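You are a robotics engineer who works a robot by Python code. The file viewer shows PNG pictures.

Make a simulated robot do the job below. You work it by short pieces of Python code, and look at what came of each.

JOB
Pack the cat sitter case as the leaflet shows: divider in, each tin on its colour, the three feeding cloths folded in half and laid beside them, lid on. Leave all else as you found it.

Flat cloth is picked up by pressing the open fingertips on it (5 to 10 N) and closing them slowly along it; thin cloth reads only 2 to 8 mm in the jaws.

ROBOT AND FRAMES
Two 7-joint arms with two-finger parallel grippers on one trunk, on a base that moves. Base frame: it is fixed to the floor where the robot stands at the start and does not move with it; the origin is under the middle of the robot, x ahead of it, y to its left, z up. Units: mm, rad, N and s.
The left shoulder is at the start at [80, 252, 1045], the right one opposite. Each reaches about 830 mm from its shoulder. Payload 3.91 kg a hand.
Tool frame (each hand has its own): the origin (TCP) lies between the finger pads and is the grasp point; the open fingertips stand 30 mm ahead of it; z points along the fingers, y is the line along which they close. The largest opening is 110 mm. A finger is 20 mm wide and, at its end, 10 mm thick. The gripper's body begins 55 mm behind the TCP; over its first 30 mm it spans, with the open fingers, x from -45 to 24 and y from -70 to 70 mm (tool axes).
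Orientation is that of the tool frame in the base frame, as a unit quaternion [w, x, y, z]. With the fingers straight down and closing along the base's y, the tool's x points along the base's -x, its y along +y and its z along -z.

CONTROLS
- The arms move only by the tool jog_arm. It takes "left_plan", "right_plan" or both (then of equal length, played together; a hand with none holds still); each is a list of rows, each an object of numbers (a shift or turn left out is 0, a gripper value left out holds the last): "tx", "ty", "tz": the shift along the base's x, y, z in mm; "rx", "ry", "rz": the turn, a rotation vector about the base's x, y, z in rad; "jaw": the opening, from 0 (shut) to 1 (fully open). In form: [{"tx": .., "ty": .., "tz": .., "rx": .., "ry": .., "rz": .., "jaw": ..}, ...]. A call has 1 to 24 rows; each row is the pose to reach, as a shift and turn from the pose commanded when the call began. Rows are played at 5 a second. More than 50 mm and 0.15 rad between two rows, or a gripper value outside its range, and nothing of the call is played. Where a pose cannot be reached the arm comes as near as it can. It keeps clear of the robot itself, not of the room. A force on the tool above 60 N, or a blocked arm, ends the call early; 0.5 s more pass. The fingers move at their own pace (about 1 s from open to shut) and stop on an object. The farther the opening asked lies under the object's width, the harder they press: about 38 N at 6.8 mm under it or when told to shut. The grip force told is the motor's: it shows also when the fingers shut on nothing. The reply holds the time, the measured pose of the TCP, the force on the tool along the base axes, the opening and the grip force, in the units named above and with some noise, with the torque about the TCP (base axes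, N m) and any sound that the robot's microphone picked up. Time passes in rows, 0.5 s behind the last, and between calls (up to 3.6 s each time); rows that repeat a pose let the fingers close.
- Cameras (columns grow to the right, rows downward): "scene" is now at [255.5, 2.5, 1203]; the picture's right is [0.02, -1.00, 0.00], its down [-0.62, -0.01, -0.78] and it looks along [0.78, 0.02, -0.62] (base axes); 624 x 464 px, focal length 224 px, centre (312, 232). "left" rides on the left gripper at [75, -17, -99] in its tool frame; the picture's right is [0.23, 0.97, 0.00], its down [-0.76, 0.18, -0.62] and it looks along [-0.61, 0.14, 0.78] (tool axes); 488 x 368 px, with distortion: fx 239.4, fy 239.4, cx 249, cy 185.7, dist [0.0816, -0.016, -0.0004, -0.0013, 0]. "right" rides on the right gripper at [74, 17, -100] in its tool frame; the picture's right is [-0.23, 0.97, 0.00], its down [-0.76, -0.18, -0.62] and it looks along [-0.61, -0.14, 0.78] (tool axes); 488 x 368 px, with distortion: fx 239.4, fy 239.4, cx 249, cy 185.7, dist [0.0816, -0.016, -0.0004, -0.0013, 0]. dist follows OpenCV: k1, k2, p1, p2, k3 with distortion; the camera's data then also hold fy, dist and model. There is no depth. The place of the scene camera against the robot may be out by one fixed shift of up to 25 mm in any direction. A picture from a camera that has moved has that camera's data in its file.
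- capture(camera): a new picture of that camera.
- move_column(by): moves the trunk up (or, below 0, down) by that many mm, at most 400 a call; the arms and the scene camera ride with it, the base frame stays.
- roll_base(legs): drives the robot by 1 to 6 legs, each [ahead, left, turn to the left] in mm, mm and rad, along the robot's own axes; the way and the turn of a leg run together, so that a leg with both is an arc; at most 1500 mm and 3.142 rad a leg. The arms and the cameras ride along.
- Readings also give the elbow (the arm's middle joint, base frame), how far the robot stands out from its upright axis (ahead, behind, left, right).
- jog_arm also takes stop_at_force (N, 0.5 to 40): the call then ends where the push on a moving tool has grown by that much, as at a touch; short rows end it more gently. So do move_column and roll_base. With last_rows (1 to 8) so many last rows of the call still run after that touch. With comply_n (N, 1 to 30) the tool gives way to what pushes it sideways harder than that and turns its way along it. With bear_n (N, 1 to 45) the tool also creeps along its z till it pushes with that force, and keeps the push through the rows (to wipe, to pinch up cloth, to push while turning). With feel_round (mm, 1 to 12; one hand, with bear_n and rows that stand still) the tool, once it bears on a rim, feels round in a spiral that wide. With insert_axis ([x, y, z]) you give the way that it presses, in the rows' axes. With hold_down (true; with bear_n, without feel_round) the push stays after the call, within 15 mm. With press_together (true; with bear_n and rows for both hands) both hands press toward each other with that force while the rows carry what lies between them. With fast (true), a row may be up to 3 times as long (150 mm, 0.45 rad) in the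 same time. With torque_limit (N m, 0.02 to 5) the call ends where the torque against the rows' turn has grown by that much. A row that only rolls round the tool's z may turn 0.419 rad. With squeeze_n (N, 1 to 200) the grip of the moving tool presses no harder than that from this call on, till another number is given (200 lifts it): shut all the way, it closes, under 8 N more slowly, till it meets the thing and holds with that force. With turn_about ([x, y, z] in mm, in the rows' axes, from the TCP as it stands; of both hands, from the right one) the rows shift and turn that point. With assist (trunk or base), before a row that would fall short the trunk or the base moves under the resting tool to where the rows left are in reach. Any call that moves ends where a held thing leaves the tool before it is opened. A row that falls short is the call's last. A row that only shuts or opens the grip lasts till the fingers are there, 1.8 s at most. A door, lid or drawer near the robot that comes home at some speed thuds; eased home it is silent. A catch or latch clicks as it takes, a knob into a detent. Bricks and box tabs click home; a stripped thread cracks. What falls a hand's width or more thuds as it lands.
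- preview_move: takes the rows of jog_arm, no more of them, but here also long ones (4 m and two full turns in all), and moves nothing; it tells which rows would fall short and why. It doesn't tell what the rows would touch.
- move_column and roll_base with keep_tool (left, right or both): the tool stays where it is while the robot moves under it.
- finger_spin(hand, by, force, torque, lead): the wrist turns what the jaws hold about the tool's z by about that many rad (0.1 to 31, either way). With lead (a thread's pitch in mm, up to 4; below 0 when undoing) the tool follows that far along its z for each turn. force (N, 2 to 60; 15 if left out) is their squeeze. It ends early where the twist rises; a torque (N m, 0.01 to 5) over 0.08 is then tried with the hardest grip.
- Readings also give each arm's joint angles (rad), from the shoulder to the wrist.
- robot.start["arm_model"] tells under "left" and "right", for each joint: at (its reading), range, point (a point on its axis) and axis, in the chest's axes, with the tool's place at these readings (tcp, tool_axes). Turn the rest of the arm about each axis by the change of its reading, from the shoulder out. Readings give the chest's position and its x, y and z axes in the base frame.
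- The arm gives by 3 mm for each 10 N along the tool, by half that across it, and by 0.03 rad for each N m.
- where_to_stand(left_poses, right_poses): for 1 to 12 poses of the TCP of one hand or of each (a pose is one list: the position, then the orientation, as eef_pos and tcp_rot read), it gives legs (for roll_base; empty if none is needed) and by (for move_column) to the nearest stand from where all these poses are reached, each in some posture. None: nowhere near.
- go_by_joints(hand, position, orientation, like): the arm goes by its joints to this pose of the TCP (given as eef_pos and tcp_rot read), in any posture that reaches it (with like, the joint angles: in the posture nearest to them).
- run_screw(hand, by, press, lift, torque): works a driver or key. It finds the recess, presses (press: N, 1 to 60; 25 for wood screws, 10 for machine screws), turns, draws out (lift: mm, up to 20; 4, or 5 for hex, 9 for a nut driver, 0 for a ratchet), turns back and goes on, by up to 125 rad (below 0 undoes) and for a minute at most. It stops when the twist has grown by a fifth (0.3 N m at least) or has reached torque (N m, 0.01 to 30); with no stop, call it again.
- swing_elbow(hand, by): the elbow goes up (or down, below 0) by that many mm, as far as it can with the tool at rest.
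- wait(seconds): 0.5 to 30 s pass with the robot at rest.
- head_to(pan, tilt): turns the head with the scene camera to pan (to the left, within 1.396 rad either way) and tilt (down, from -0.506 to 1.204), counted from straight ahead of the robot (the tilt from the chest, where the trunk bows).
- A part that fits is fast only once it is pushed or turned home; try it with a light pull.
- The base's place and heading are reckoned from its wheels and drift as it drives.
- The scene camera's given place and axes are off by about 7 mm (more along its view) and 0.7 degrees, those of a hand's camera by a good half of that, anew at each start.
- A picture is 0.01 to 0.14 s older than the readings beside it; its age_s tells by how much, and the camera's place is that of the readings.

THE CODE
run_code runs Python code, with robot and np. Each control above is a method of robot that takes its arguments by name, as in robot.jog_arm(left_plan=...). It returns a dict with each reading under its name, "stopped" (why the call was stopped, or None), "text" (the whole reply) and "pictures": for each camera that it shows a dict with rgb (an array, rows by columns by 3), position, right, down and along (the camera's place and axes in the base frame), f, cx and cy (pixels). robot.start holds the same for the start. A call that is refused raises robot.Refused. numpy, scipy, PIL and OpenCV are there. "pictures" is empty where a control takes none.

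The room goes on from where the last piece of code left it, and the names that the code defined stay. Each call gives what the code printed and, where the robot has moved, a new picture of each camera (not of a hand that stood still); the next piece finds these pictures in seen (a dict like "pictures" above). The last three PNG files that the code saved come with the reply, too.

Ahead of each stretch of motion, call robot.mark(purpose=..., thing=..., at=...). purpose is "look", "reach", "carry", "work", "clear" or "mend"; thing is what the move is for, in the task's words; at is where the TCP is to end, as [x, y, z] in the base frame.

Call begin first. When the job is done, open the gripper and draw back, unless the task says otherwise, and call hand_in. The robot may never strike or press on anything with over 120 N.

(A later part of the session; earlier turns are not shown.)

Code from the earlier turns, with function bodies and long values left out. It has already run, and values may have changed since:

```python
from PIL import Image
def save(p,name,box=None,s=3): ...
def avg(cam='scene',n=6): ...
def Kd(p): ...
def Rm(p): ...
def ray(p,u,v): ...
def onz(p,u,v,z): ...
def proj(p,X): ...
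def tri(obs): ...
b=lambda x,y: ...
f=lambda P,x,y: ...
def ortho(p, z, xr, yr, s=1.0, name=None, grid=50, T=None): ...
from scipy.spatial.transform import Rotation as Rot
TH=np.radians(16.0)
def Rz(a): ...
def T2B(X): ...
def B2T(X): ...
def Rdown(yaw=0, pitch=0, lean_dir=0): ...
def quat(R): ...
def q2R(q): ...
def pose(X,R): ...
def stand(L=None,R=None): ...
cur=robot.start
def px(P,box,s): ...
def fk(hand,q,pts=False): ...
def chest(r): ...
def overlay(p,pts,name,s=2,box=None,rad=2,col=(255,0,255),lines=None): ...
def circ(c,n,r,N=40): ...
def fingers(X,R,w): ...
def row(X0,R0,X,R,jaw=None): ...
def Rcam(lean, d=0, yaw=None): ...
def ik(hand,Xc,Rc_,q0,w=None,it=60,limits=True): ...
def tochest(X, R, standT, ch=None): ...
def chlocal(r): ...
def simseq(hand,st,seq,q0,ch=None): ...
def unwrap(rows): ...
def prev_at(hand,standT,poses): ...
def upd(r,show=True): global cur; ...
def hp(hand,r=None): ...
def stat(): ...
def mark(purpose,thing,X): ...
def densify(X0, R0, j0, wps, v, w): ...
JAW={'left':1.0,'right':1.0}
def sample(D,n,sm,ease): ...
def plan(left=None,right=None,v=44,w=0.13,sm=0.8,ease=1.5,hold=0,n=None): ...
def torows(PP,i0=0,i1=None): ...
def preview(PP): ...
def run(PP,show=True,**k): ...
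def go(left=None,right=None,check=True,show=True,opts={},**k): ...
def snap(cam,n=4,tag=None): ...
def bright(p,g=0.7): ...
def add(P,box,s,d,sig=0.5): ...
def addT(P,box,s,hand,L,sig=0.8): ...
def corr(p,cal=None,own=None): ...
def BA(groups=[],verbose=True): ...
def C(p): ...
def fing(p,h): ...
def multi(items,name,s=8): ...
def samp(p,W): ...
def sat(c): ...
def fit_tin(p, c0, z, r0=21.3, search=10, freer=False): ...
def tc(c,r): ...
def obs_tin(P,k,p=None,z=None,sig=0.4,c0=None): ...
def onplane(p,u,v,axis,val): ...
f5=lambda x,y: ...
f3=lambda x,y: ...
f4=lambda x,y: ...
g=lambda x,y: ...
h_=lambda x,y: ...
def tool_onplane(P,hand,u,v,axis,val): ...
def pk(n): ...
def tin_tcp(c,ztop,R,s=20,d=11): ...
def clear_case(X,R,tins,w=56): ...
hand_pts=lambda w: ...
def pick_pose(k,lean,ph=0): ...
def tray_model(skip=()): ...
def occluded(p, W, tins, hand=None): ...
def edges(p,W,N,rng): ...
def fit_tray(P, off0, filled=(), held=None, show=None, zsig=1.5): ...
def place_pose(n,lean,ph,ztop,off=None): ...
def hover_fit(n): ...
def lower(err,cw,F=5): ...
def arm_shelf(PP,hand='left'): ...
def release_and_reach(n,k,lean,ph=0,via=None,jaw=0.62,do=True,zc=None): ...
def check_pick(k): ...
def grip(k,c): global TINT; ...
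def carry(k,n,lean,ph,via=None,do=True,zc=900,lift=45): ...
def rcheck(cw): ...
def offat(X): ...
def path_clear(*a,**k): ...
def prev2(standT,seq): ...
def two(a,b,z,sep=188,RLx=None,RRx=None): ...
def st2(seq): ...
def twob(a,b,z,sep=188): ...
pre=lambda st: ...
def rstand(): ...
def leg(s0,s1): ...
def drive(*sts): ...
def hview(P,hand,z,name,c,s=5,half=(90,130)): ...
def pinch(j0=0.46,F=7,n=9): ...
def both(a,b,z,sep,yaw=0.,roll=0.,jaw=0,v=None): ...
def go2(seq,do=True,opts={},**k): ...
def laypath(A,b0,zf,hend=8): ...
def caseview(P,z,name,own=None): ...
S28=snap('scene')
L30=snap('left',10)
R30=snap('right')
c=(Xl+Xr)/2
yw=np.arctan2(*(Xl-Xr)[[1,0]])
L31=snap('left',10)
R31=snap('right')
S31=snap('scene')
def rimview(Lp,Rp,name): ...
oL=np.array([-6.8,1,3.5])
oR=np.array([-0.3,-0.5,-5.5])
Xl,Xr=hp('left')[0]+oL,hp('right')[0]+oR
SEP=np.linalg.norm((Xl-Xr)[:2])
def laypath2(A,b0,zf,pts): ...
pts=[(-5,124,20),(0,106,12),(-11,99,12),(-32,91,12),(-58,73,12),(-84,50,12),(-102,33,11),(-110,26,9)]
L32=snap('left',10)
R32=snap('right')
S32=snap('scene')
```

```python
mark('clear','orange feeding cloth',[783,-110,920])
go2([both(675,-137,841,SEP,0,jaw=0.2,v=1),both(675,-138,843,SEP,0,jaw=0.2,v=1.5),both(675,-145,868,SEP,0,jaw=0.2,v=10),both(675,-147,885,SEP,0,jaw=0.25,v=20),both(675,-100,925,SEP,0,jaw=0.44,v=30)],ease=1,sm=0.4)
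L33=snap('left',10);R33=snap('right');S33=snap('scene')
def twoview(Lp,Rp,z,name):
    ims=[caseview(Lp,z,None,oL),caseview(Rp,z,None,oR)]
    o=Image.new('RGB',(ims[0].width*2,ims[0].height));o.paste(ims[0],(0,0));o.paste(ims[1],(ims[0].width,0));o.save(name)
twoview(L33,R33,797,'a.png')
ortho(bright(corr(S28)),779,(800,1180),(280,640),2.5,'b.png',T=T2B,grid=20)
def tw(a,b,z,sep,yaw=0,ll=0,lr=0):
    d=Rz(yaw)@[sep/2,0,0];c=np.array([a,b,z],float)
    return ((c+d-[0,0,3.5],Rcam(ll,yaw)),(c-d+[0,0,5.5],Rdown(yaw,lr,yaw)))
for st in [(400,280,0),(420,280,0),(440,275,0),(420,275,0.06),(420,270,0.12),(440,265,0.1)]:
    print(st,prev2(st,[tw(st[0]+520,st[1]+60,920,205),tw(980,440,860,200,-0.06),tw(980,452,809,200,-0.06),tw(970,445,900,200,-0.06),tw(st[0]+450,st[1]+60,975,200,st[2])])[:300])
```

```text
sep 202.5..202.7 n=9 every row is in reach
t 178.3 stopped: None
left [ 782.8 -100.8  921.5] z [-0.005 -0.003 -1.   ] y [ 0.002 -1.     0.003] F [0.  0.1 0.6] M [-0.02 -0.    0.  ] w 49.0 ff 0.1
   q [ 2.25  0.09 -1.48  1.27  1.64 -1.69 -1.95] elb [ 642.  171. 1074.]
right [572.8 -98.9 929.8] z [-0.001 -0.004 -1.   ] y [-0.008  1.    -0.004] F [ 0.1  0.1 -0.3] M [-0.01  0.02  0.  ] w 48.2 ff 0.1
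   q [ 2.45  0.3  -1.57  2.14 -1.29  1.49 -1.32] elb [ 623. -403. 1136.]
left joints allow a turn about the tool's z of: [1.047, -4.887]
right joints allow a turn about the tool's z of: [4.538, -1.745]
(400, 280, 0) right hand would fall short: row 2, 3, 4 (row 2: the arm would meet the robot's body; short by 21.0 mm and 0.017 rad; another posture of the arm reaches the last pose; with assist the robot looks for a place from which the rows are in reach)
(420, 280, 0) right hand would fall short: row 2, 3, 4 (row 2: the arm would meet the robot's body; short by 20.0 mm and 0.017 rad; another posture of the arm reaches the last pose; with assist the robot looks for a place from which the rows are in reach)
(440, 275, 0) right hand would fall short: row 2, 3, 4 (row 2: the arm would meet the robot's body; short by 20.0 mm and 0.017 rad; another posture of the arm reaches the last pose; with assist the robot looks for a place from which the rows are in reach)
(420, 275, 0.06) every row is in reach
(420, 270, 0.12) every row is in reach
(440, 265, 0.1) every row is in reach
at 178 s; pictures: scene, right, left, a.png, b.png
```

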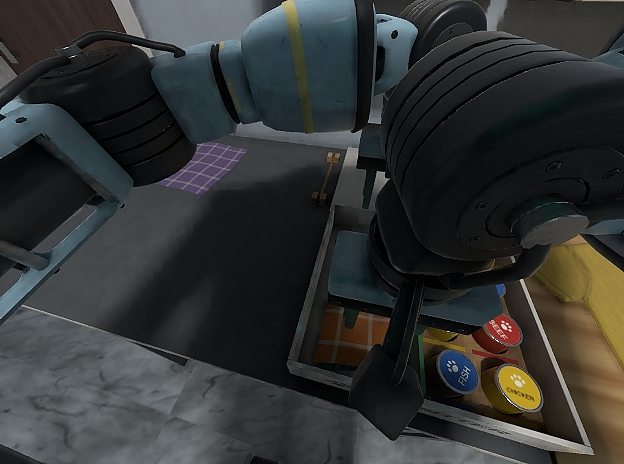

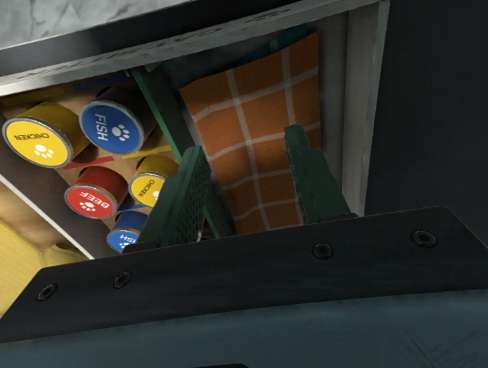

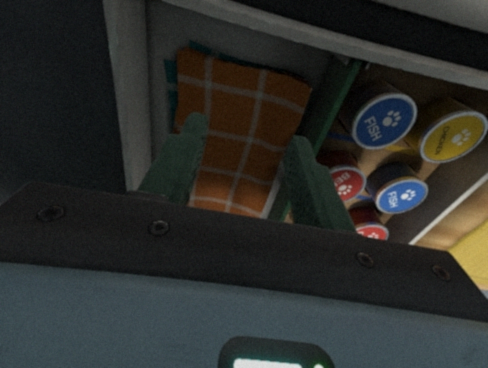

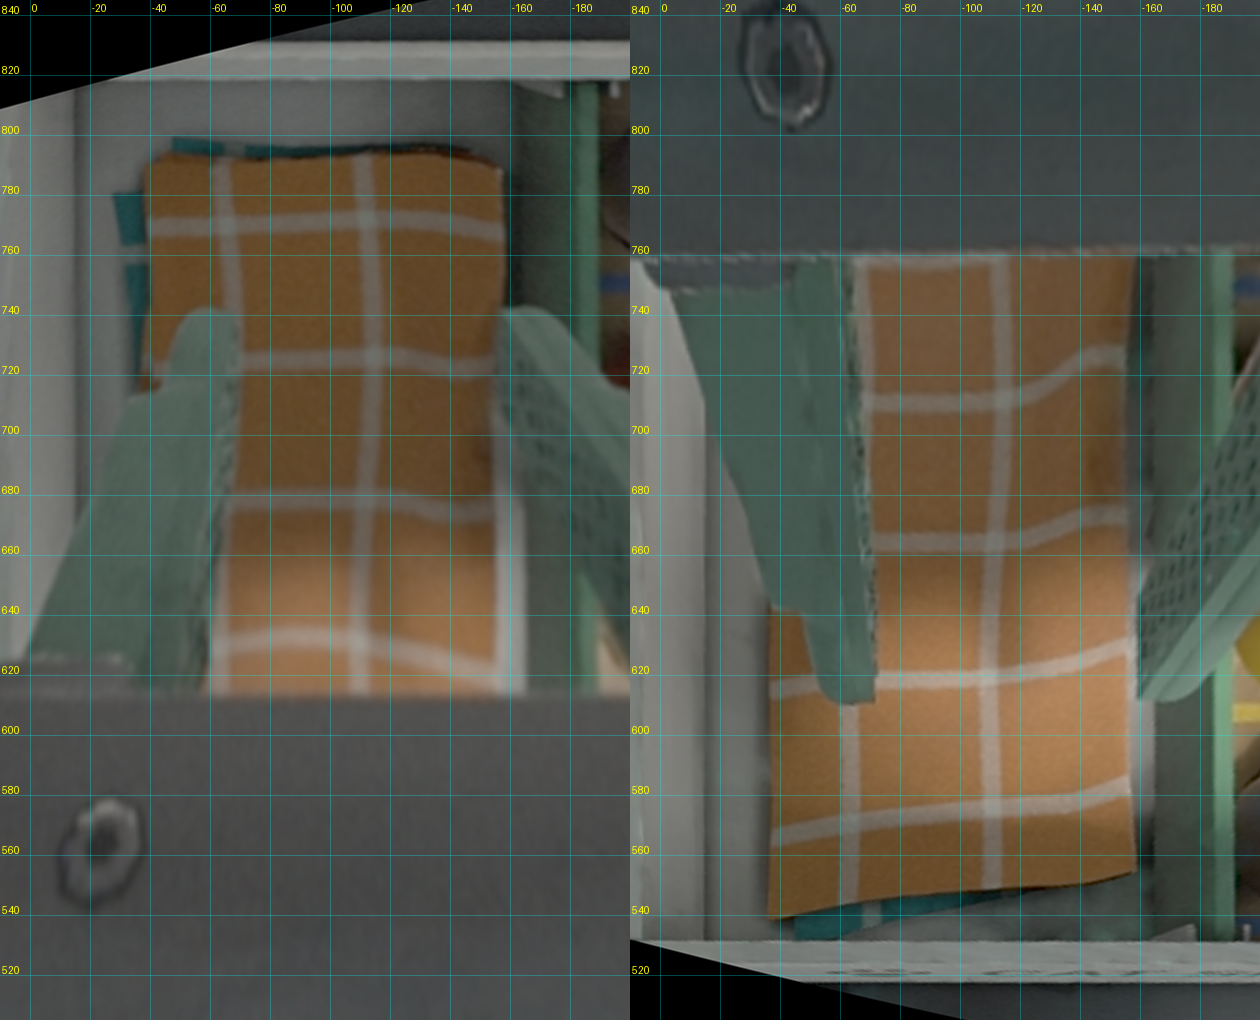

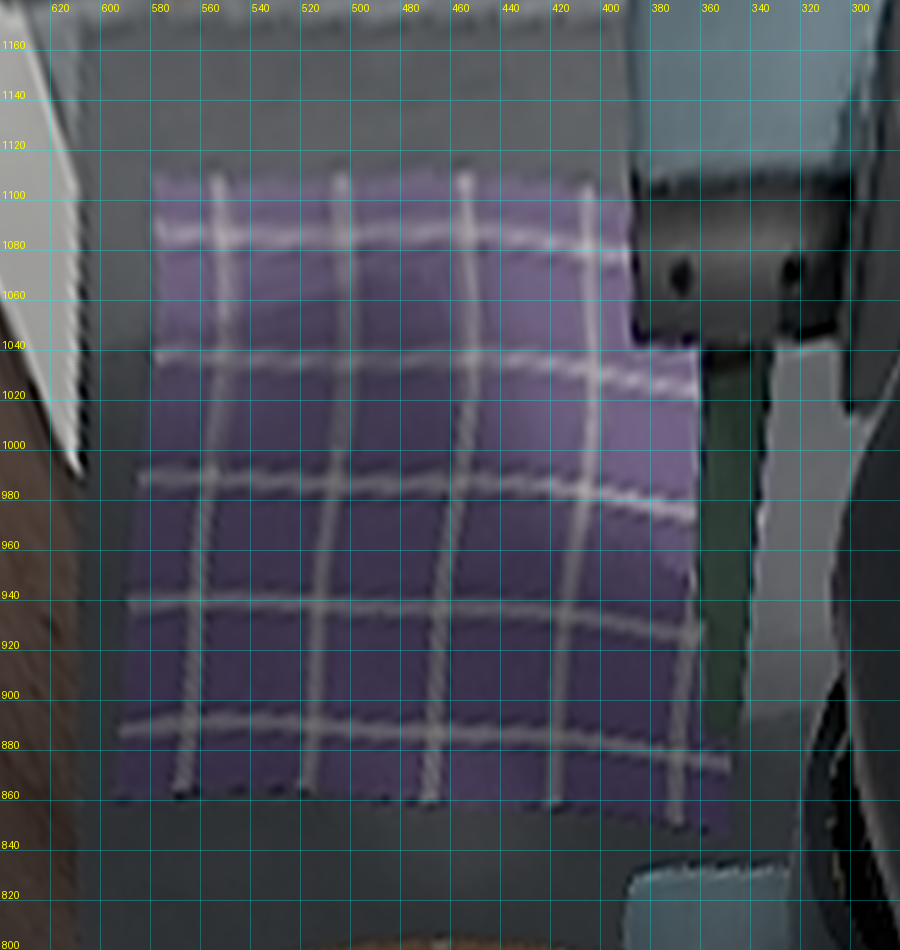

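```python
mark('reach','purple feeding cloth',[1080,455,815])
go2([both(672,-5,897,205,-0.1,jaw=0.44)],v=35,ease=1,opts=dict(show=False))
drive((235,60,0.03),(330,268,0.1),(420,276,0.1))
print(cur['stands out'],cur['chest position'])
S34=snap('scene');L34=snap('left',10);R34=snap('right')
ortho(bright(corr(L34)),775.5,(800,1180),(280,640),2.5,'b.png',T=T2B,grid=20)
ortho(bright(corr(R34)),784.5,(800,1180),(280,640),2.5,'c.png',T=T2B,grid=20)
ortho(bright(corr(S34)),779,(800,1180),(280,640),2.5,'a.png',T=T2B,grid=20)
```

```text
sep 203.7..205.0 n=4 every row is in reach
t 184.8 stopped: None
left [969.2 396.  893.6] z [ 0.004 -0.003 -1.   ] y [-0.    -1.     0.003] F [0.1 0.3 0.8] M [-0.05  0.01  0.  ] w 49.0 ff 0.1
   q [ 2.2   0.34 -1.51  1.5   1.6  -1.65 -2.08] elb [ 795.  649. 1058.]
right [757.5 396.8 903. ] z [ 0.004  0.001 -1.   ] y [0.005 1.    0.001] F [-0.1  0.2 -0.3] M [-0.03 -0.01  0.  ] w 48.2 ff 0.1
   q [ 2.4  -0.02 -1.62  1.87 -1.35  1.45 -1.17] elb [ 848.  103. 1124.]
stand [427.496 276.58    0.103]
[650.0, 320.0, 400.0, 310.0] [392.3, 406.8, 1053.9]
at 185 s; pictures: scene, right, left, b.png, c.png, a.png
```

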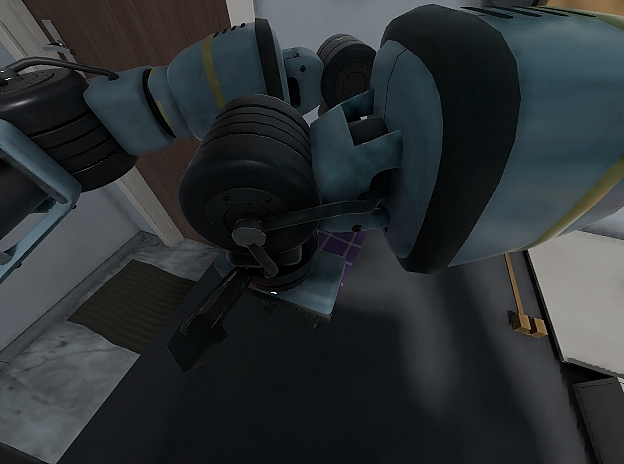

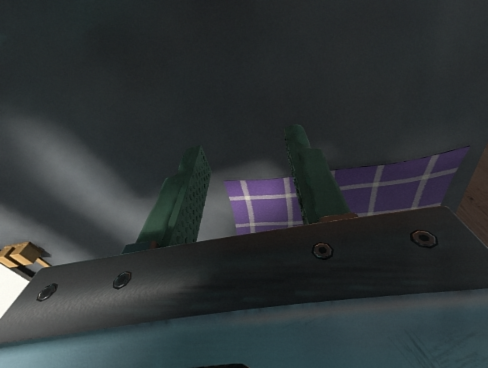

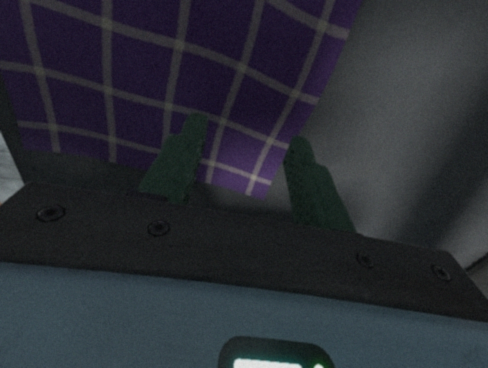

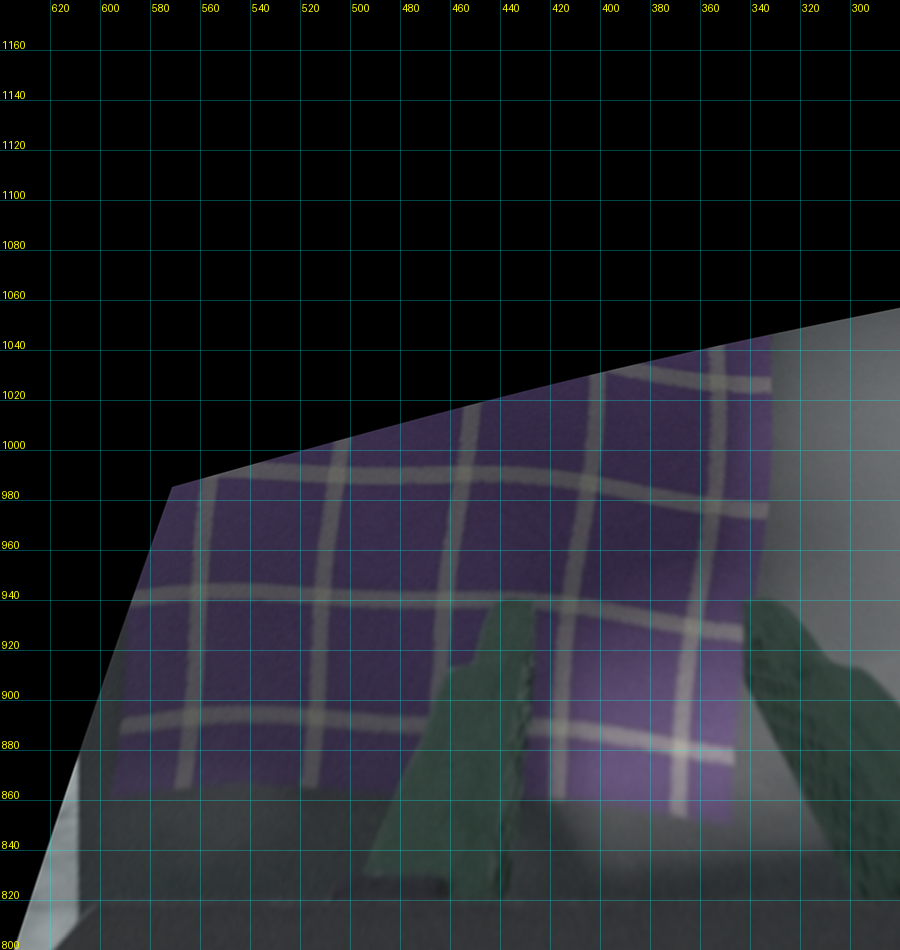

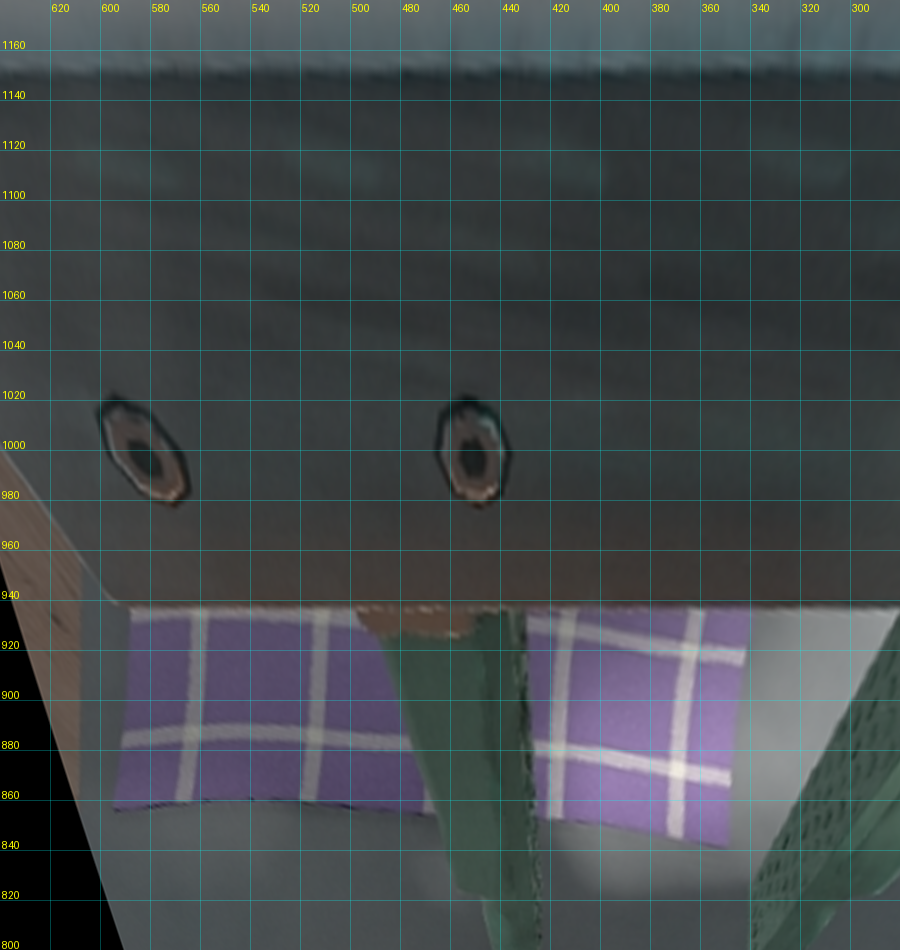

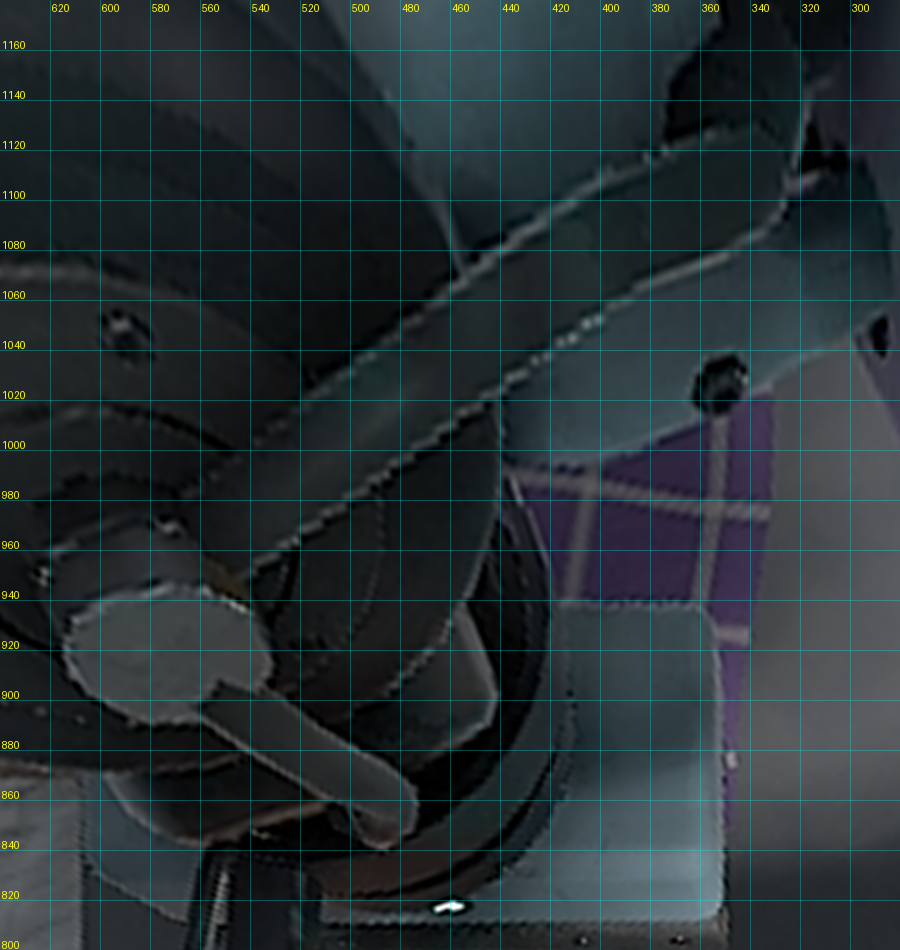

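```python
YW=-0.08
pl=np.array([1090,453.5,812]);pr_=np.array([878,470,821])
PP=plan(left=[([1010,425,890],Rdown(-1.75),0.44),([1075,448,868],Rdown(YW-0.3),0.44),(pl+[0,0,25],Rdown(YW),0.44,25),(pl,None,0.44,14)],
        right=[([790,425,895],Rdown(0),0.44,10),([862,462,872],Rdown(YW),0.44,14),(pr_+[0,0,25],None,0.44,20),(pr_,None,0.44,14)],w=0.142,ease=1)
print(preview(PP),arm_shelf(PP,'right'),arm_shelf(PP,'left'))
print('max a of left camera',max((X+Rz(-TH)@R@[88,-17,-115])[0]+30 for X,R,j in PP['left']).round())
```

```text
n=25 every row is in reach 32.3 105.3
max a of left camera 1087.0
at 185 s; pictures: scene
```

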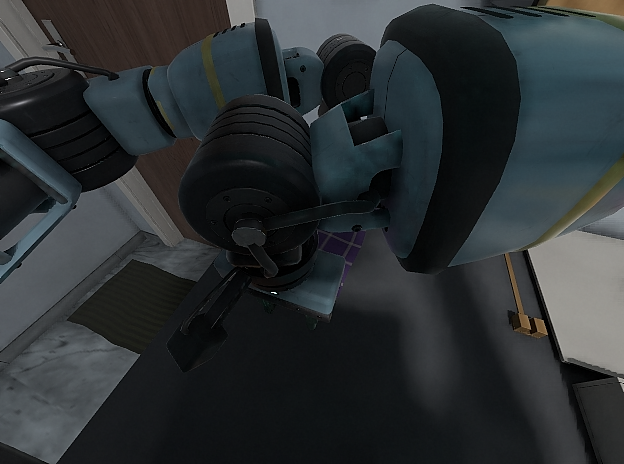

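```python
PP=plan(left=[([1010,425,885],Rdown(-1.75),0.44),([1078,450,850],Rdown(YW-0.22),0.44),(pl+[0,0,16],Rdown(YW),0.44,25),(pl,None,0.44,18)],
        right=[([790,425,895],Rdown(0),0.44,10),([862,462,872],Rdown(YW),0.44,14),(pr_+[0,0,25],None,0.44,20),(pr_,None,0.44,14)],w=0.143,ease=0.9)
t=preview(PP);print(t);assert 'every row' in t
mark('reach','purple feeding cloth',pl)
run(PP)
L35=snap('left',10);R35=snap('right')
hview(L35,'left',775.5,'a.png',(1085,454),s=4,half=(70,135));hview(R35,'right',784.5,'b.png',(900,470),s=4,half=(70,135))
```

```text
n=24 every row is in reach
t 190.0 stopped: None
left [1090.3  453.5  812.1] z [ 0.  0. -1.] y [0.077 0.997 0.   ] F [-0.   0.2  0.7] M [-0.03 -0.01  0.  ] w 49.0 ff 0.0
   q [ 2.08  0.13 -1.55  0.77  1.51 -1.52  0.46] elb [ 811.  584. 1018.]
right [878.9 470.  820.9] z [ 0.     0.002 -1.   ] y [0.079 0.997 0.002] F [0.4 0.2 0.2] M [-0.04  0.05  0.01] w 48.2 ff 0.0
   q [ 2.21 -0.22 -1.74  1.23 -1.45  1.41 -1.53] elb [ 838.  166. 1055.]
left joints allow a turn about the tool's z of: [3.316, -2.443]
right joints allow a turn about the tool's z of: [1.396, -1.396]
at 190 s; pictures: scene, right, left, a.png, b.png
```

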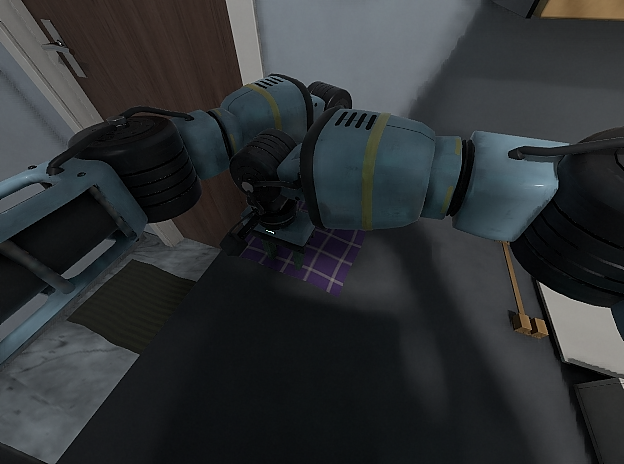

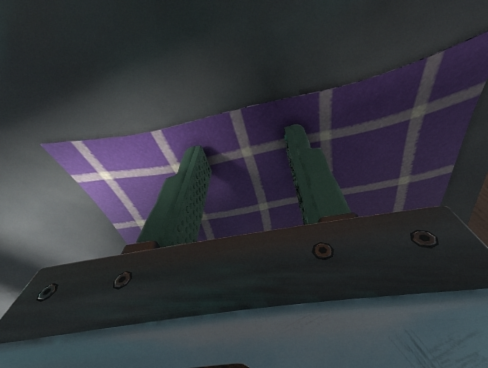

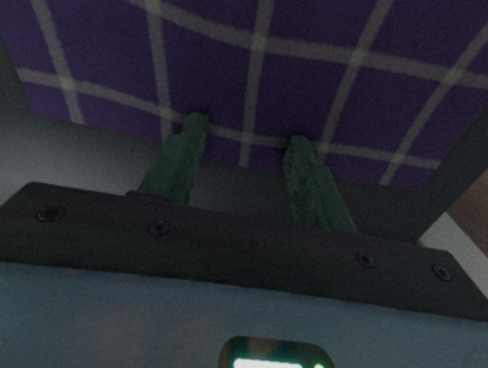

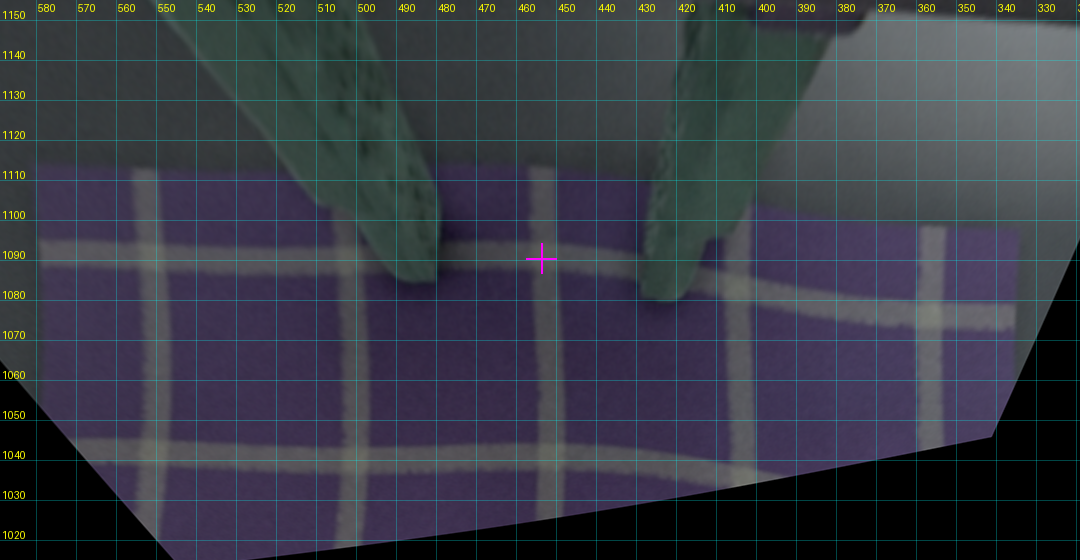

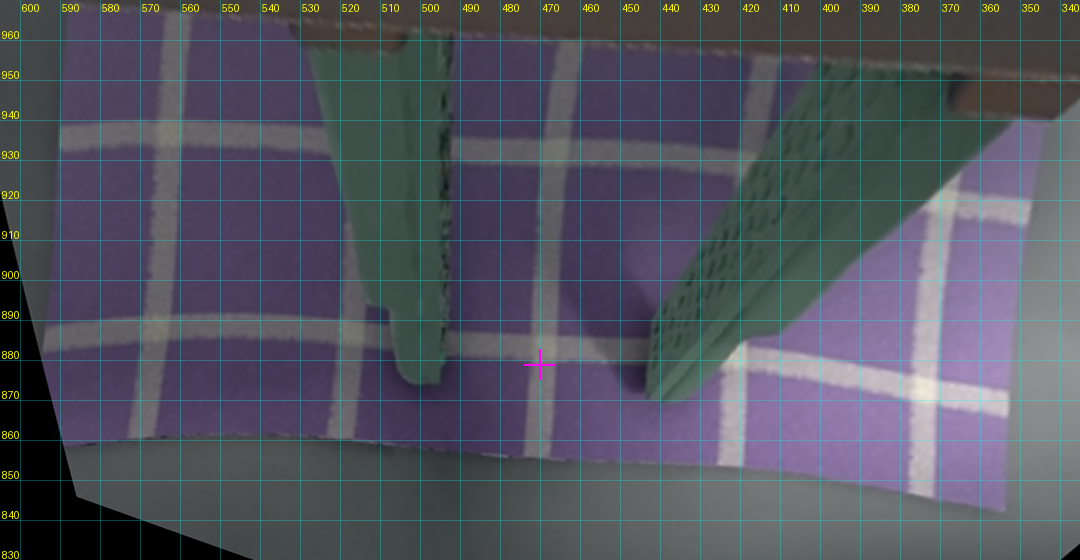

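```python
go(left=[([1090,456.8,808.5],Rdown(YW),0.44)],right=[([878.5,474.3,818],Rdown(YW),0.44)],n=2,ease=0.5,show=False)
mark('work','purple feeding cloth',[1090,456.8,806])
pinch(0.44,7,8)
L36=snap('left',10);R36=snap('right')
save(bright(L36,0.55),'a.png',(0,0,488,270),3);save(bright(R36,0.6),'b.png',(0,0,488,270),3)
```

```text
t 194.0 stopped: None
left [1090.   457.6  806.7] z [-0.002  0.002 -1.   ] y [0.083 0.997 0.002] F [-1.5  2.   5.9] M [ 0.02 -0.04 -0.02] w 2.2 ff 38.1
   q [ 2.07  0.14 -1.55  0.76  1.5  -1.52  0.44] elb [ 811.  585. 1014.]
right [878.6 474.6 815.2] z [ 0.     0.002 -1.   ] y [0.081 0.997 0.002] F [0.2 0.6 6.4] M [-0.02  0.04  0.01] w 2.2 ff 38.4
   q [ 2.2  -0.24 -1.75  1.2  -1.46  1.41 -1.53] elb [ 837.  172. 1051.]
left joints allow a turn about the tool's z of: [3.316, -2.443]
right joints allow a turn about the tool's z of: [1.047, -1.396]
at 194 s; pictures: scene, right, left, a.png, b.png
```

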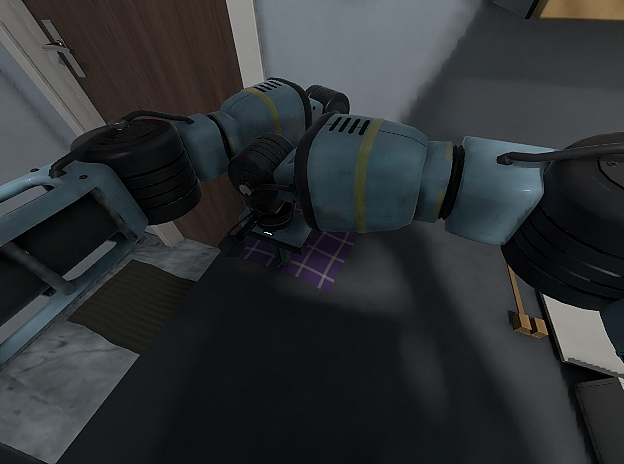

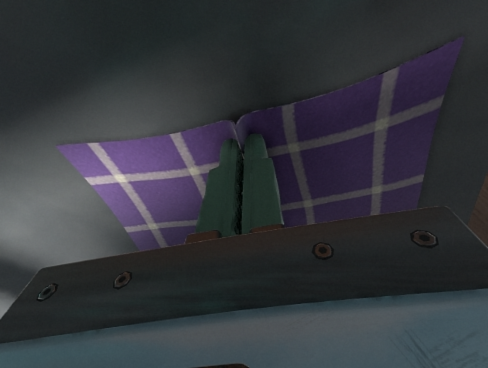

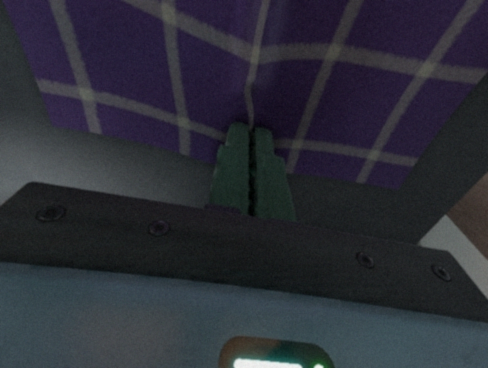

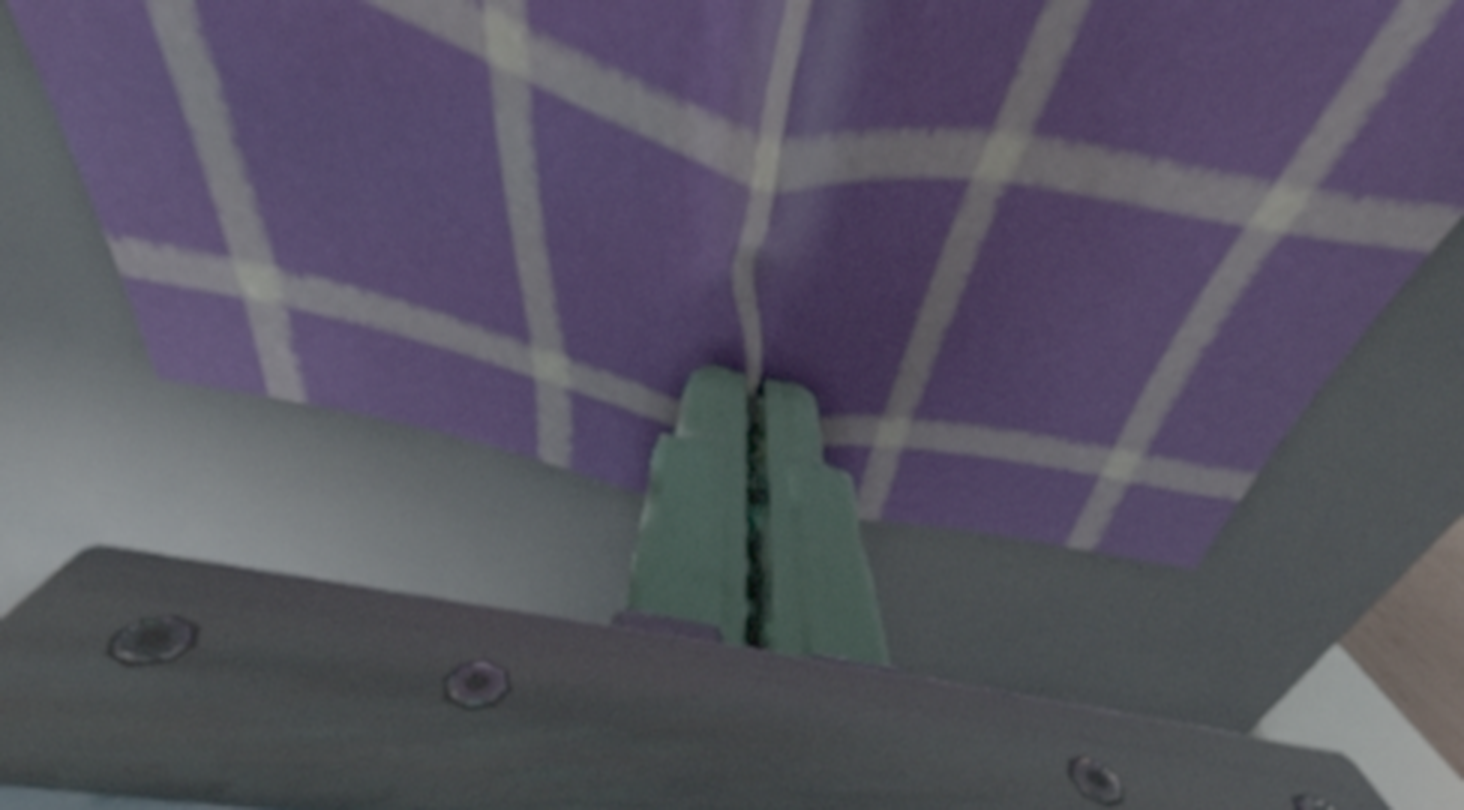

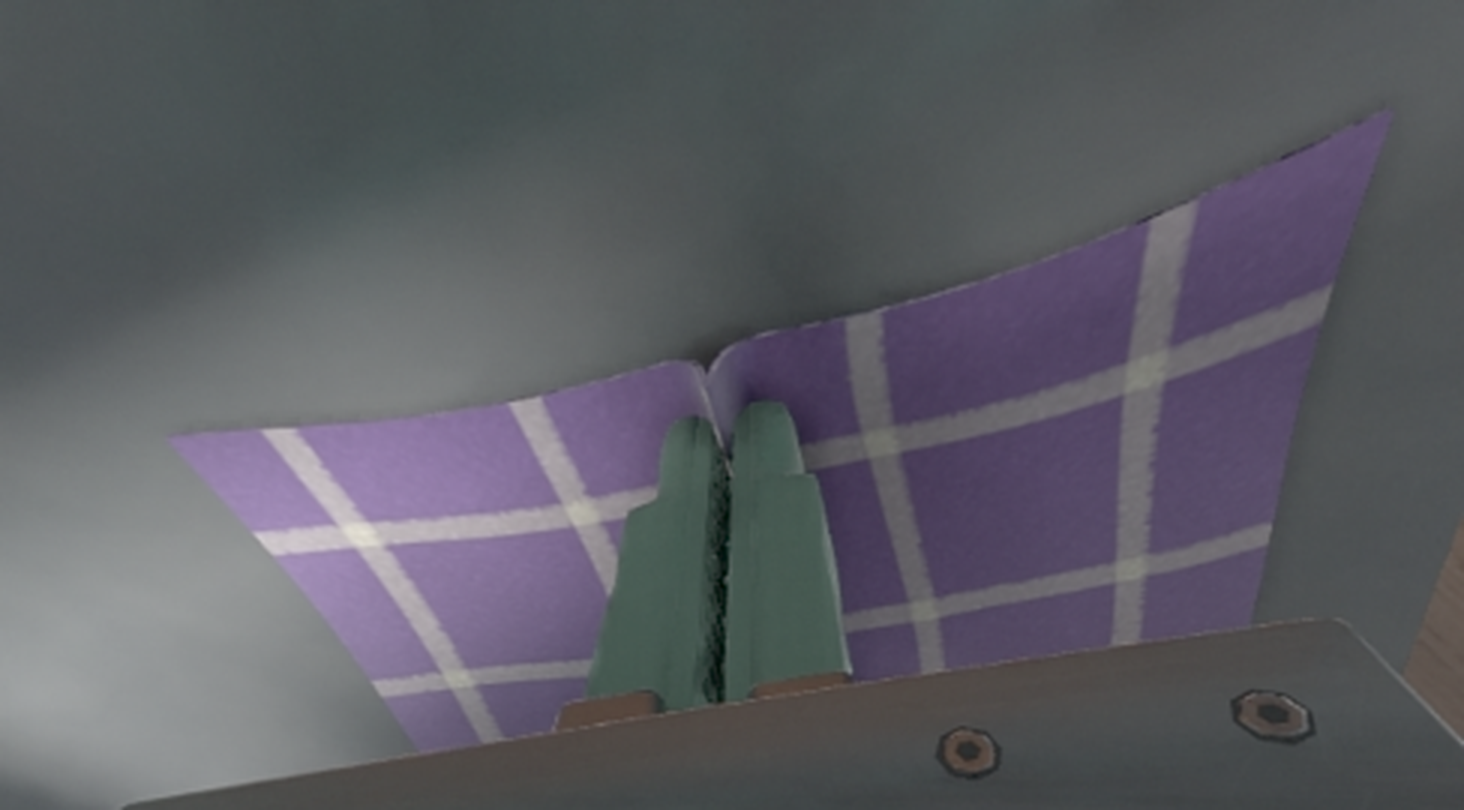

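```python
print(stat())
print(JAW, oL, oR, SEP)
s=snap('scene',3); save(s,'s.png',None,2)
```

```text
t 194.0 stopped: None
left [1090.   457.6  806.7] z [-0.002  0.002 -1.   ] y [0.083 0.997 0.002] F [-1.5  2.   5.9] M [ 0.02 -0.04 -0.02] w 2.2 ff 38.1
   q [ 2.07  0.14 -1.55  0.76  1.5  -1.52  0.44] elb [ 811.  585. 1014.]
right [878.6 474.6 815.2] z [ 0.     0.002 -1.   ] y [0.081 0.997 0.002] F [0.2 0.6 6.4] M [-0.02  0.04  0.01] w 2.2 ff 38.4
   q [ 2.2  -0.24 -1.75  1.2  -1.46  1.41 -1.53] elb [ 837.  172. 1051.]
left joints allow a turn about the tool's z of: [3.316, -2.443]
right joints allow a turn about the tool's z of: [1.047, -1.396]
None
{'left': 0, 'right': 0} [-6.8  1.   3.5] [-0.3 -0.5 -5.5] 202.65854340066903
at 194 s; pictures: s.png
```

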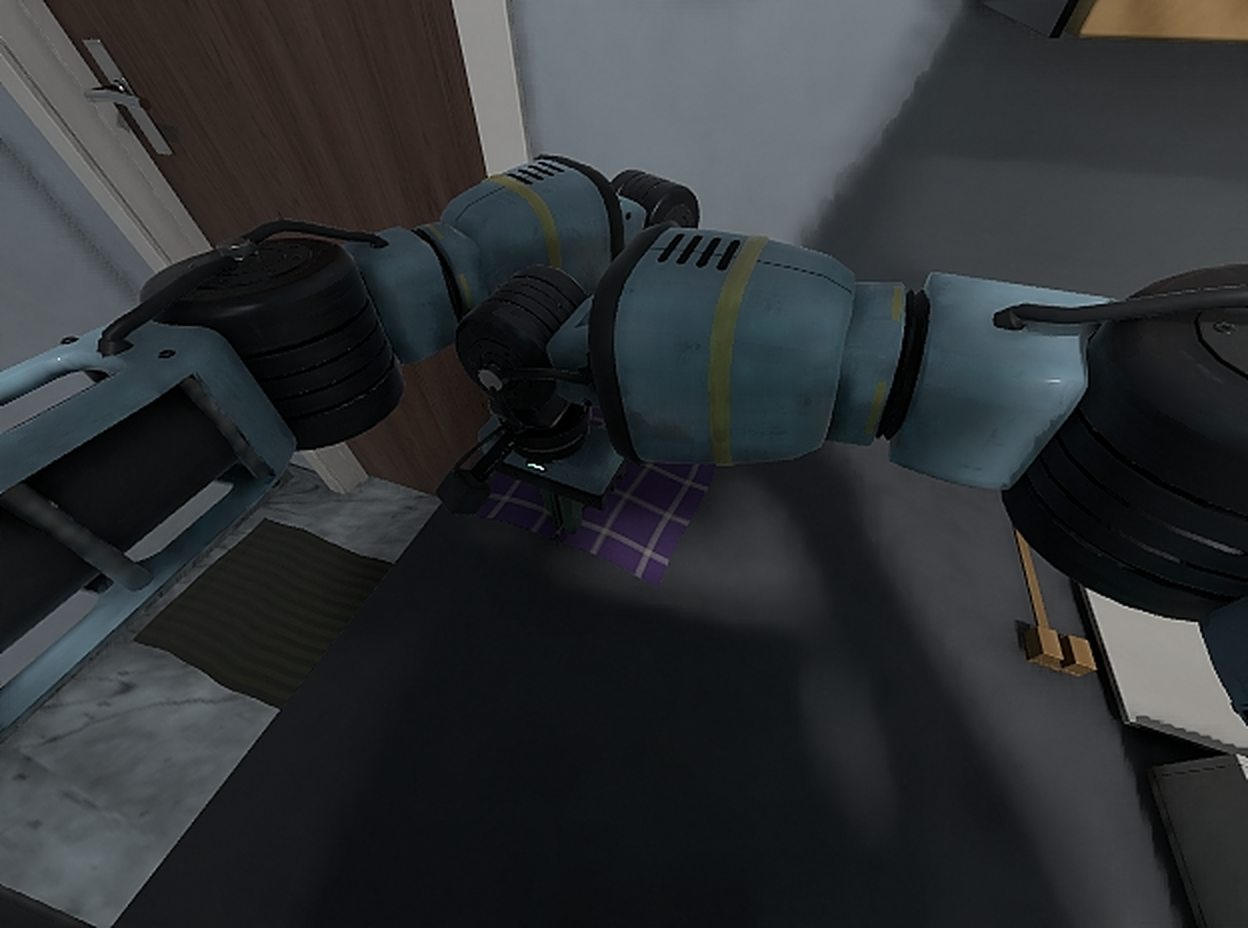

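```python
def both(a,b,z,sep,yaw=0.,roll=0.,jaw=0,v=None):
    d=Rz(yaw)@[sep/2,0,0];c=np.array([a,b,z],float)
    Rl=Rz(TH)@Rz(yaw)@Rot.from_euler('x',roll).as_matrix()@Rz(-TH)
    l=(c+d-oL,Rl@Rdown(0),jaw);r=(c-d-oR,Rl@Rdown(0),jaw)
    return (l+(v,),r+(v,)) if v else (l,r)
Lw=hp('left')[0]+oL;Rw=hp('right')[0]+oR
c0=(Lw+Rw)/2;d=Lw-Rw;SEP=np.linalg.norm(d[:2])-2;y0=np.arctan2(d[1],d[0]);print(c0,SEP,y0)
st=rstand();print(st)
cc=np.r_[st[:2],0]+Rz(st[2])@[450,45,0];print(cc)
seq=[both(c0[0],c0[1],c0[2]+25,SEP,y0,v=9),both(c0[0]-4,c0[1],c0[2]+70,SEP,y0,v=16),both(c0[0]-12,c0[1]-3,c0[2]+120,SEP,y0,v=22),both(c0[0]-45,c0[1]-28,965,SEP,y0+0.06,v=28),both(cc[0],cc[1],988,SEP,st[2],v=28)]
PP=plan(left=[s[0] for s in seq],right=[s[1] for s in seq],ease=1.5,sm=0.8)
print(len(PP['left']),preview(PP),arm_shelf(PP,'left'),arm_shelf(PP,'right'))
for k in (3,8,12): print(k,arm_shelf({h:PP[h][:k] for h in PP},'right'))
print(prev2((228,-80,0),[both(675,-35,988,SEP)]+laypath2(675,-27,796,[(-5,124,20),(0,106,12),(-11,99,12),(-32,91,12),(-58,73,12),(-84,50,12),(-102,33,11),(-110,26,9)])+[both(675,-100,925,SEP)]))
```

```text
[980.70535759 466.35871699 809.95      ] 203.4830745415066 -0.07564106532509014
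[427.71615913 276.62128844   0.10274732]
[870.72742207 367.53894851   0.        ]
16 n=16 every row is in reach 77.0 36.0
3 64.6
8 45.8
12 41.1
every row is in reach
at 194 s; pictures: scene
```

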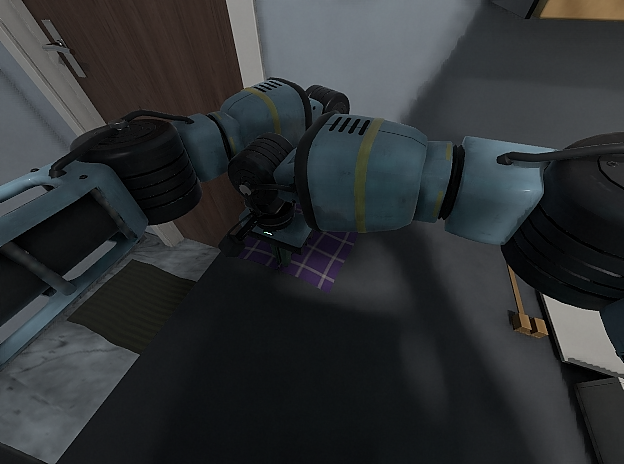

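```python
mark('carry','purple feeding cloth',[cc[0],cc[1],988])
r=run(PP)
```

```text
t 197.7 stopped: None
left [978.9 376.4 981. ] z [-0.    -0.004 -1.   ] y [-0.099  0.995 -0.004] F [-0.1  0.2  0.7] M [-0.05  0.   -0.05] w 2.2 ff 38.3
   q [ 2.31  0.24 -1.41  1.35  1.68 -1.79  1.13] elb [ 800.  618. 1099.]
right [769.8 356.7 990.2] z [ 0.004 -0.002 -1.   ] y [-0.101  0.995 -0.003] F [0.7 0.2 0. ] M [-0.03  0.05 -0.04] w 2.2 ff 37.9
   q [ 2.4   0.09 -1.36  1.89 -1.27  1.71 -1.3 ] elb [ 854.   64. 1130.]
left joints allow a turn about the tool's z of: [4.014, -1.92]
right joints allow a turn about the tool's z of: [3.84, -1.745]
at 198 s; pictures: scene, right, left
```

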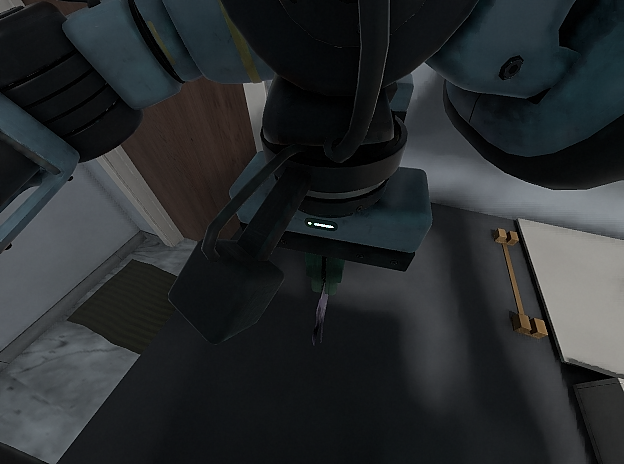

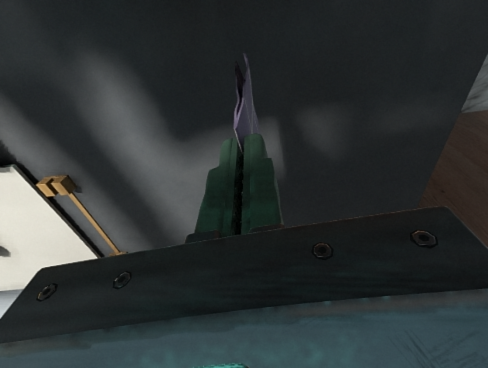

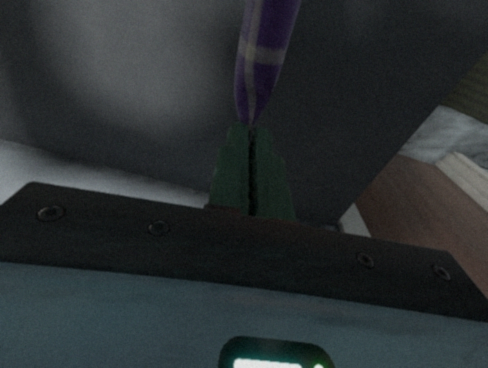

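```python
S29=snap('scene',4);R29=snap('right',4);L29=snap('left',3)
save(bright(S29,0.6),'s.png',(260,200,624,464),3.2)
save(bright(R29,0.6),'r.png',(0,0,330,300),3)
mark('carry','purple feeding cloth',[675,-35,988])
r=drive((245,262,0.06),(235,60,0.03),(228,-80,0))
```

```text
t 203.7 stopped: None
left [782.1 -41.2 981.3] z [-0.001 -0.004 -1.   ] y [-0.002  1.    -0.004] F [-0.3  0.5  0.5] M [-0.09  0.02 -0.03] w 2.2 ff 38.5
   q [ 2.31  0.24 -1.41  1.35  1.68 -1.79  1.13] elb [ 628.  217. 1099.]
right [572.  -39.4 989.9] z [ 0.003 -0.005 -1.   ] y [-0.004  1.    -0.005] F [ 0.6  0.2 -0.2] M [-0.03  0.02 -0.01] w 2.2 ff 37.8
   q [ 2.4   0.09 -1.36  1.89 -1.27  1.71 -1.3 ] elb [ 626. -338. 1129.]
stand [222.276 -87.559   0.004]
at 204 s; pictures: scene, right, left, s.png, r.png
```

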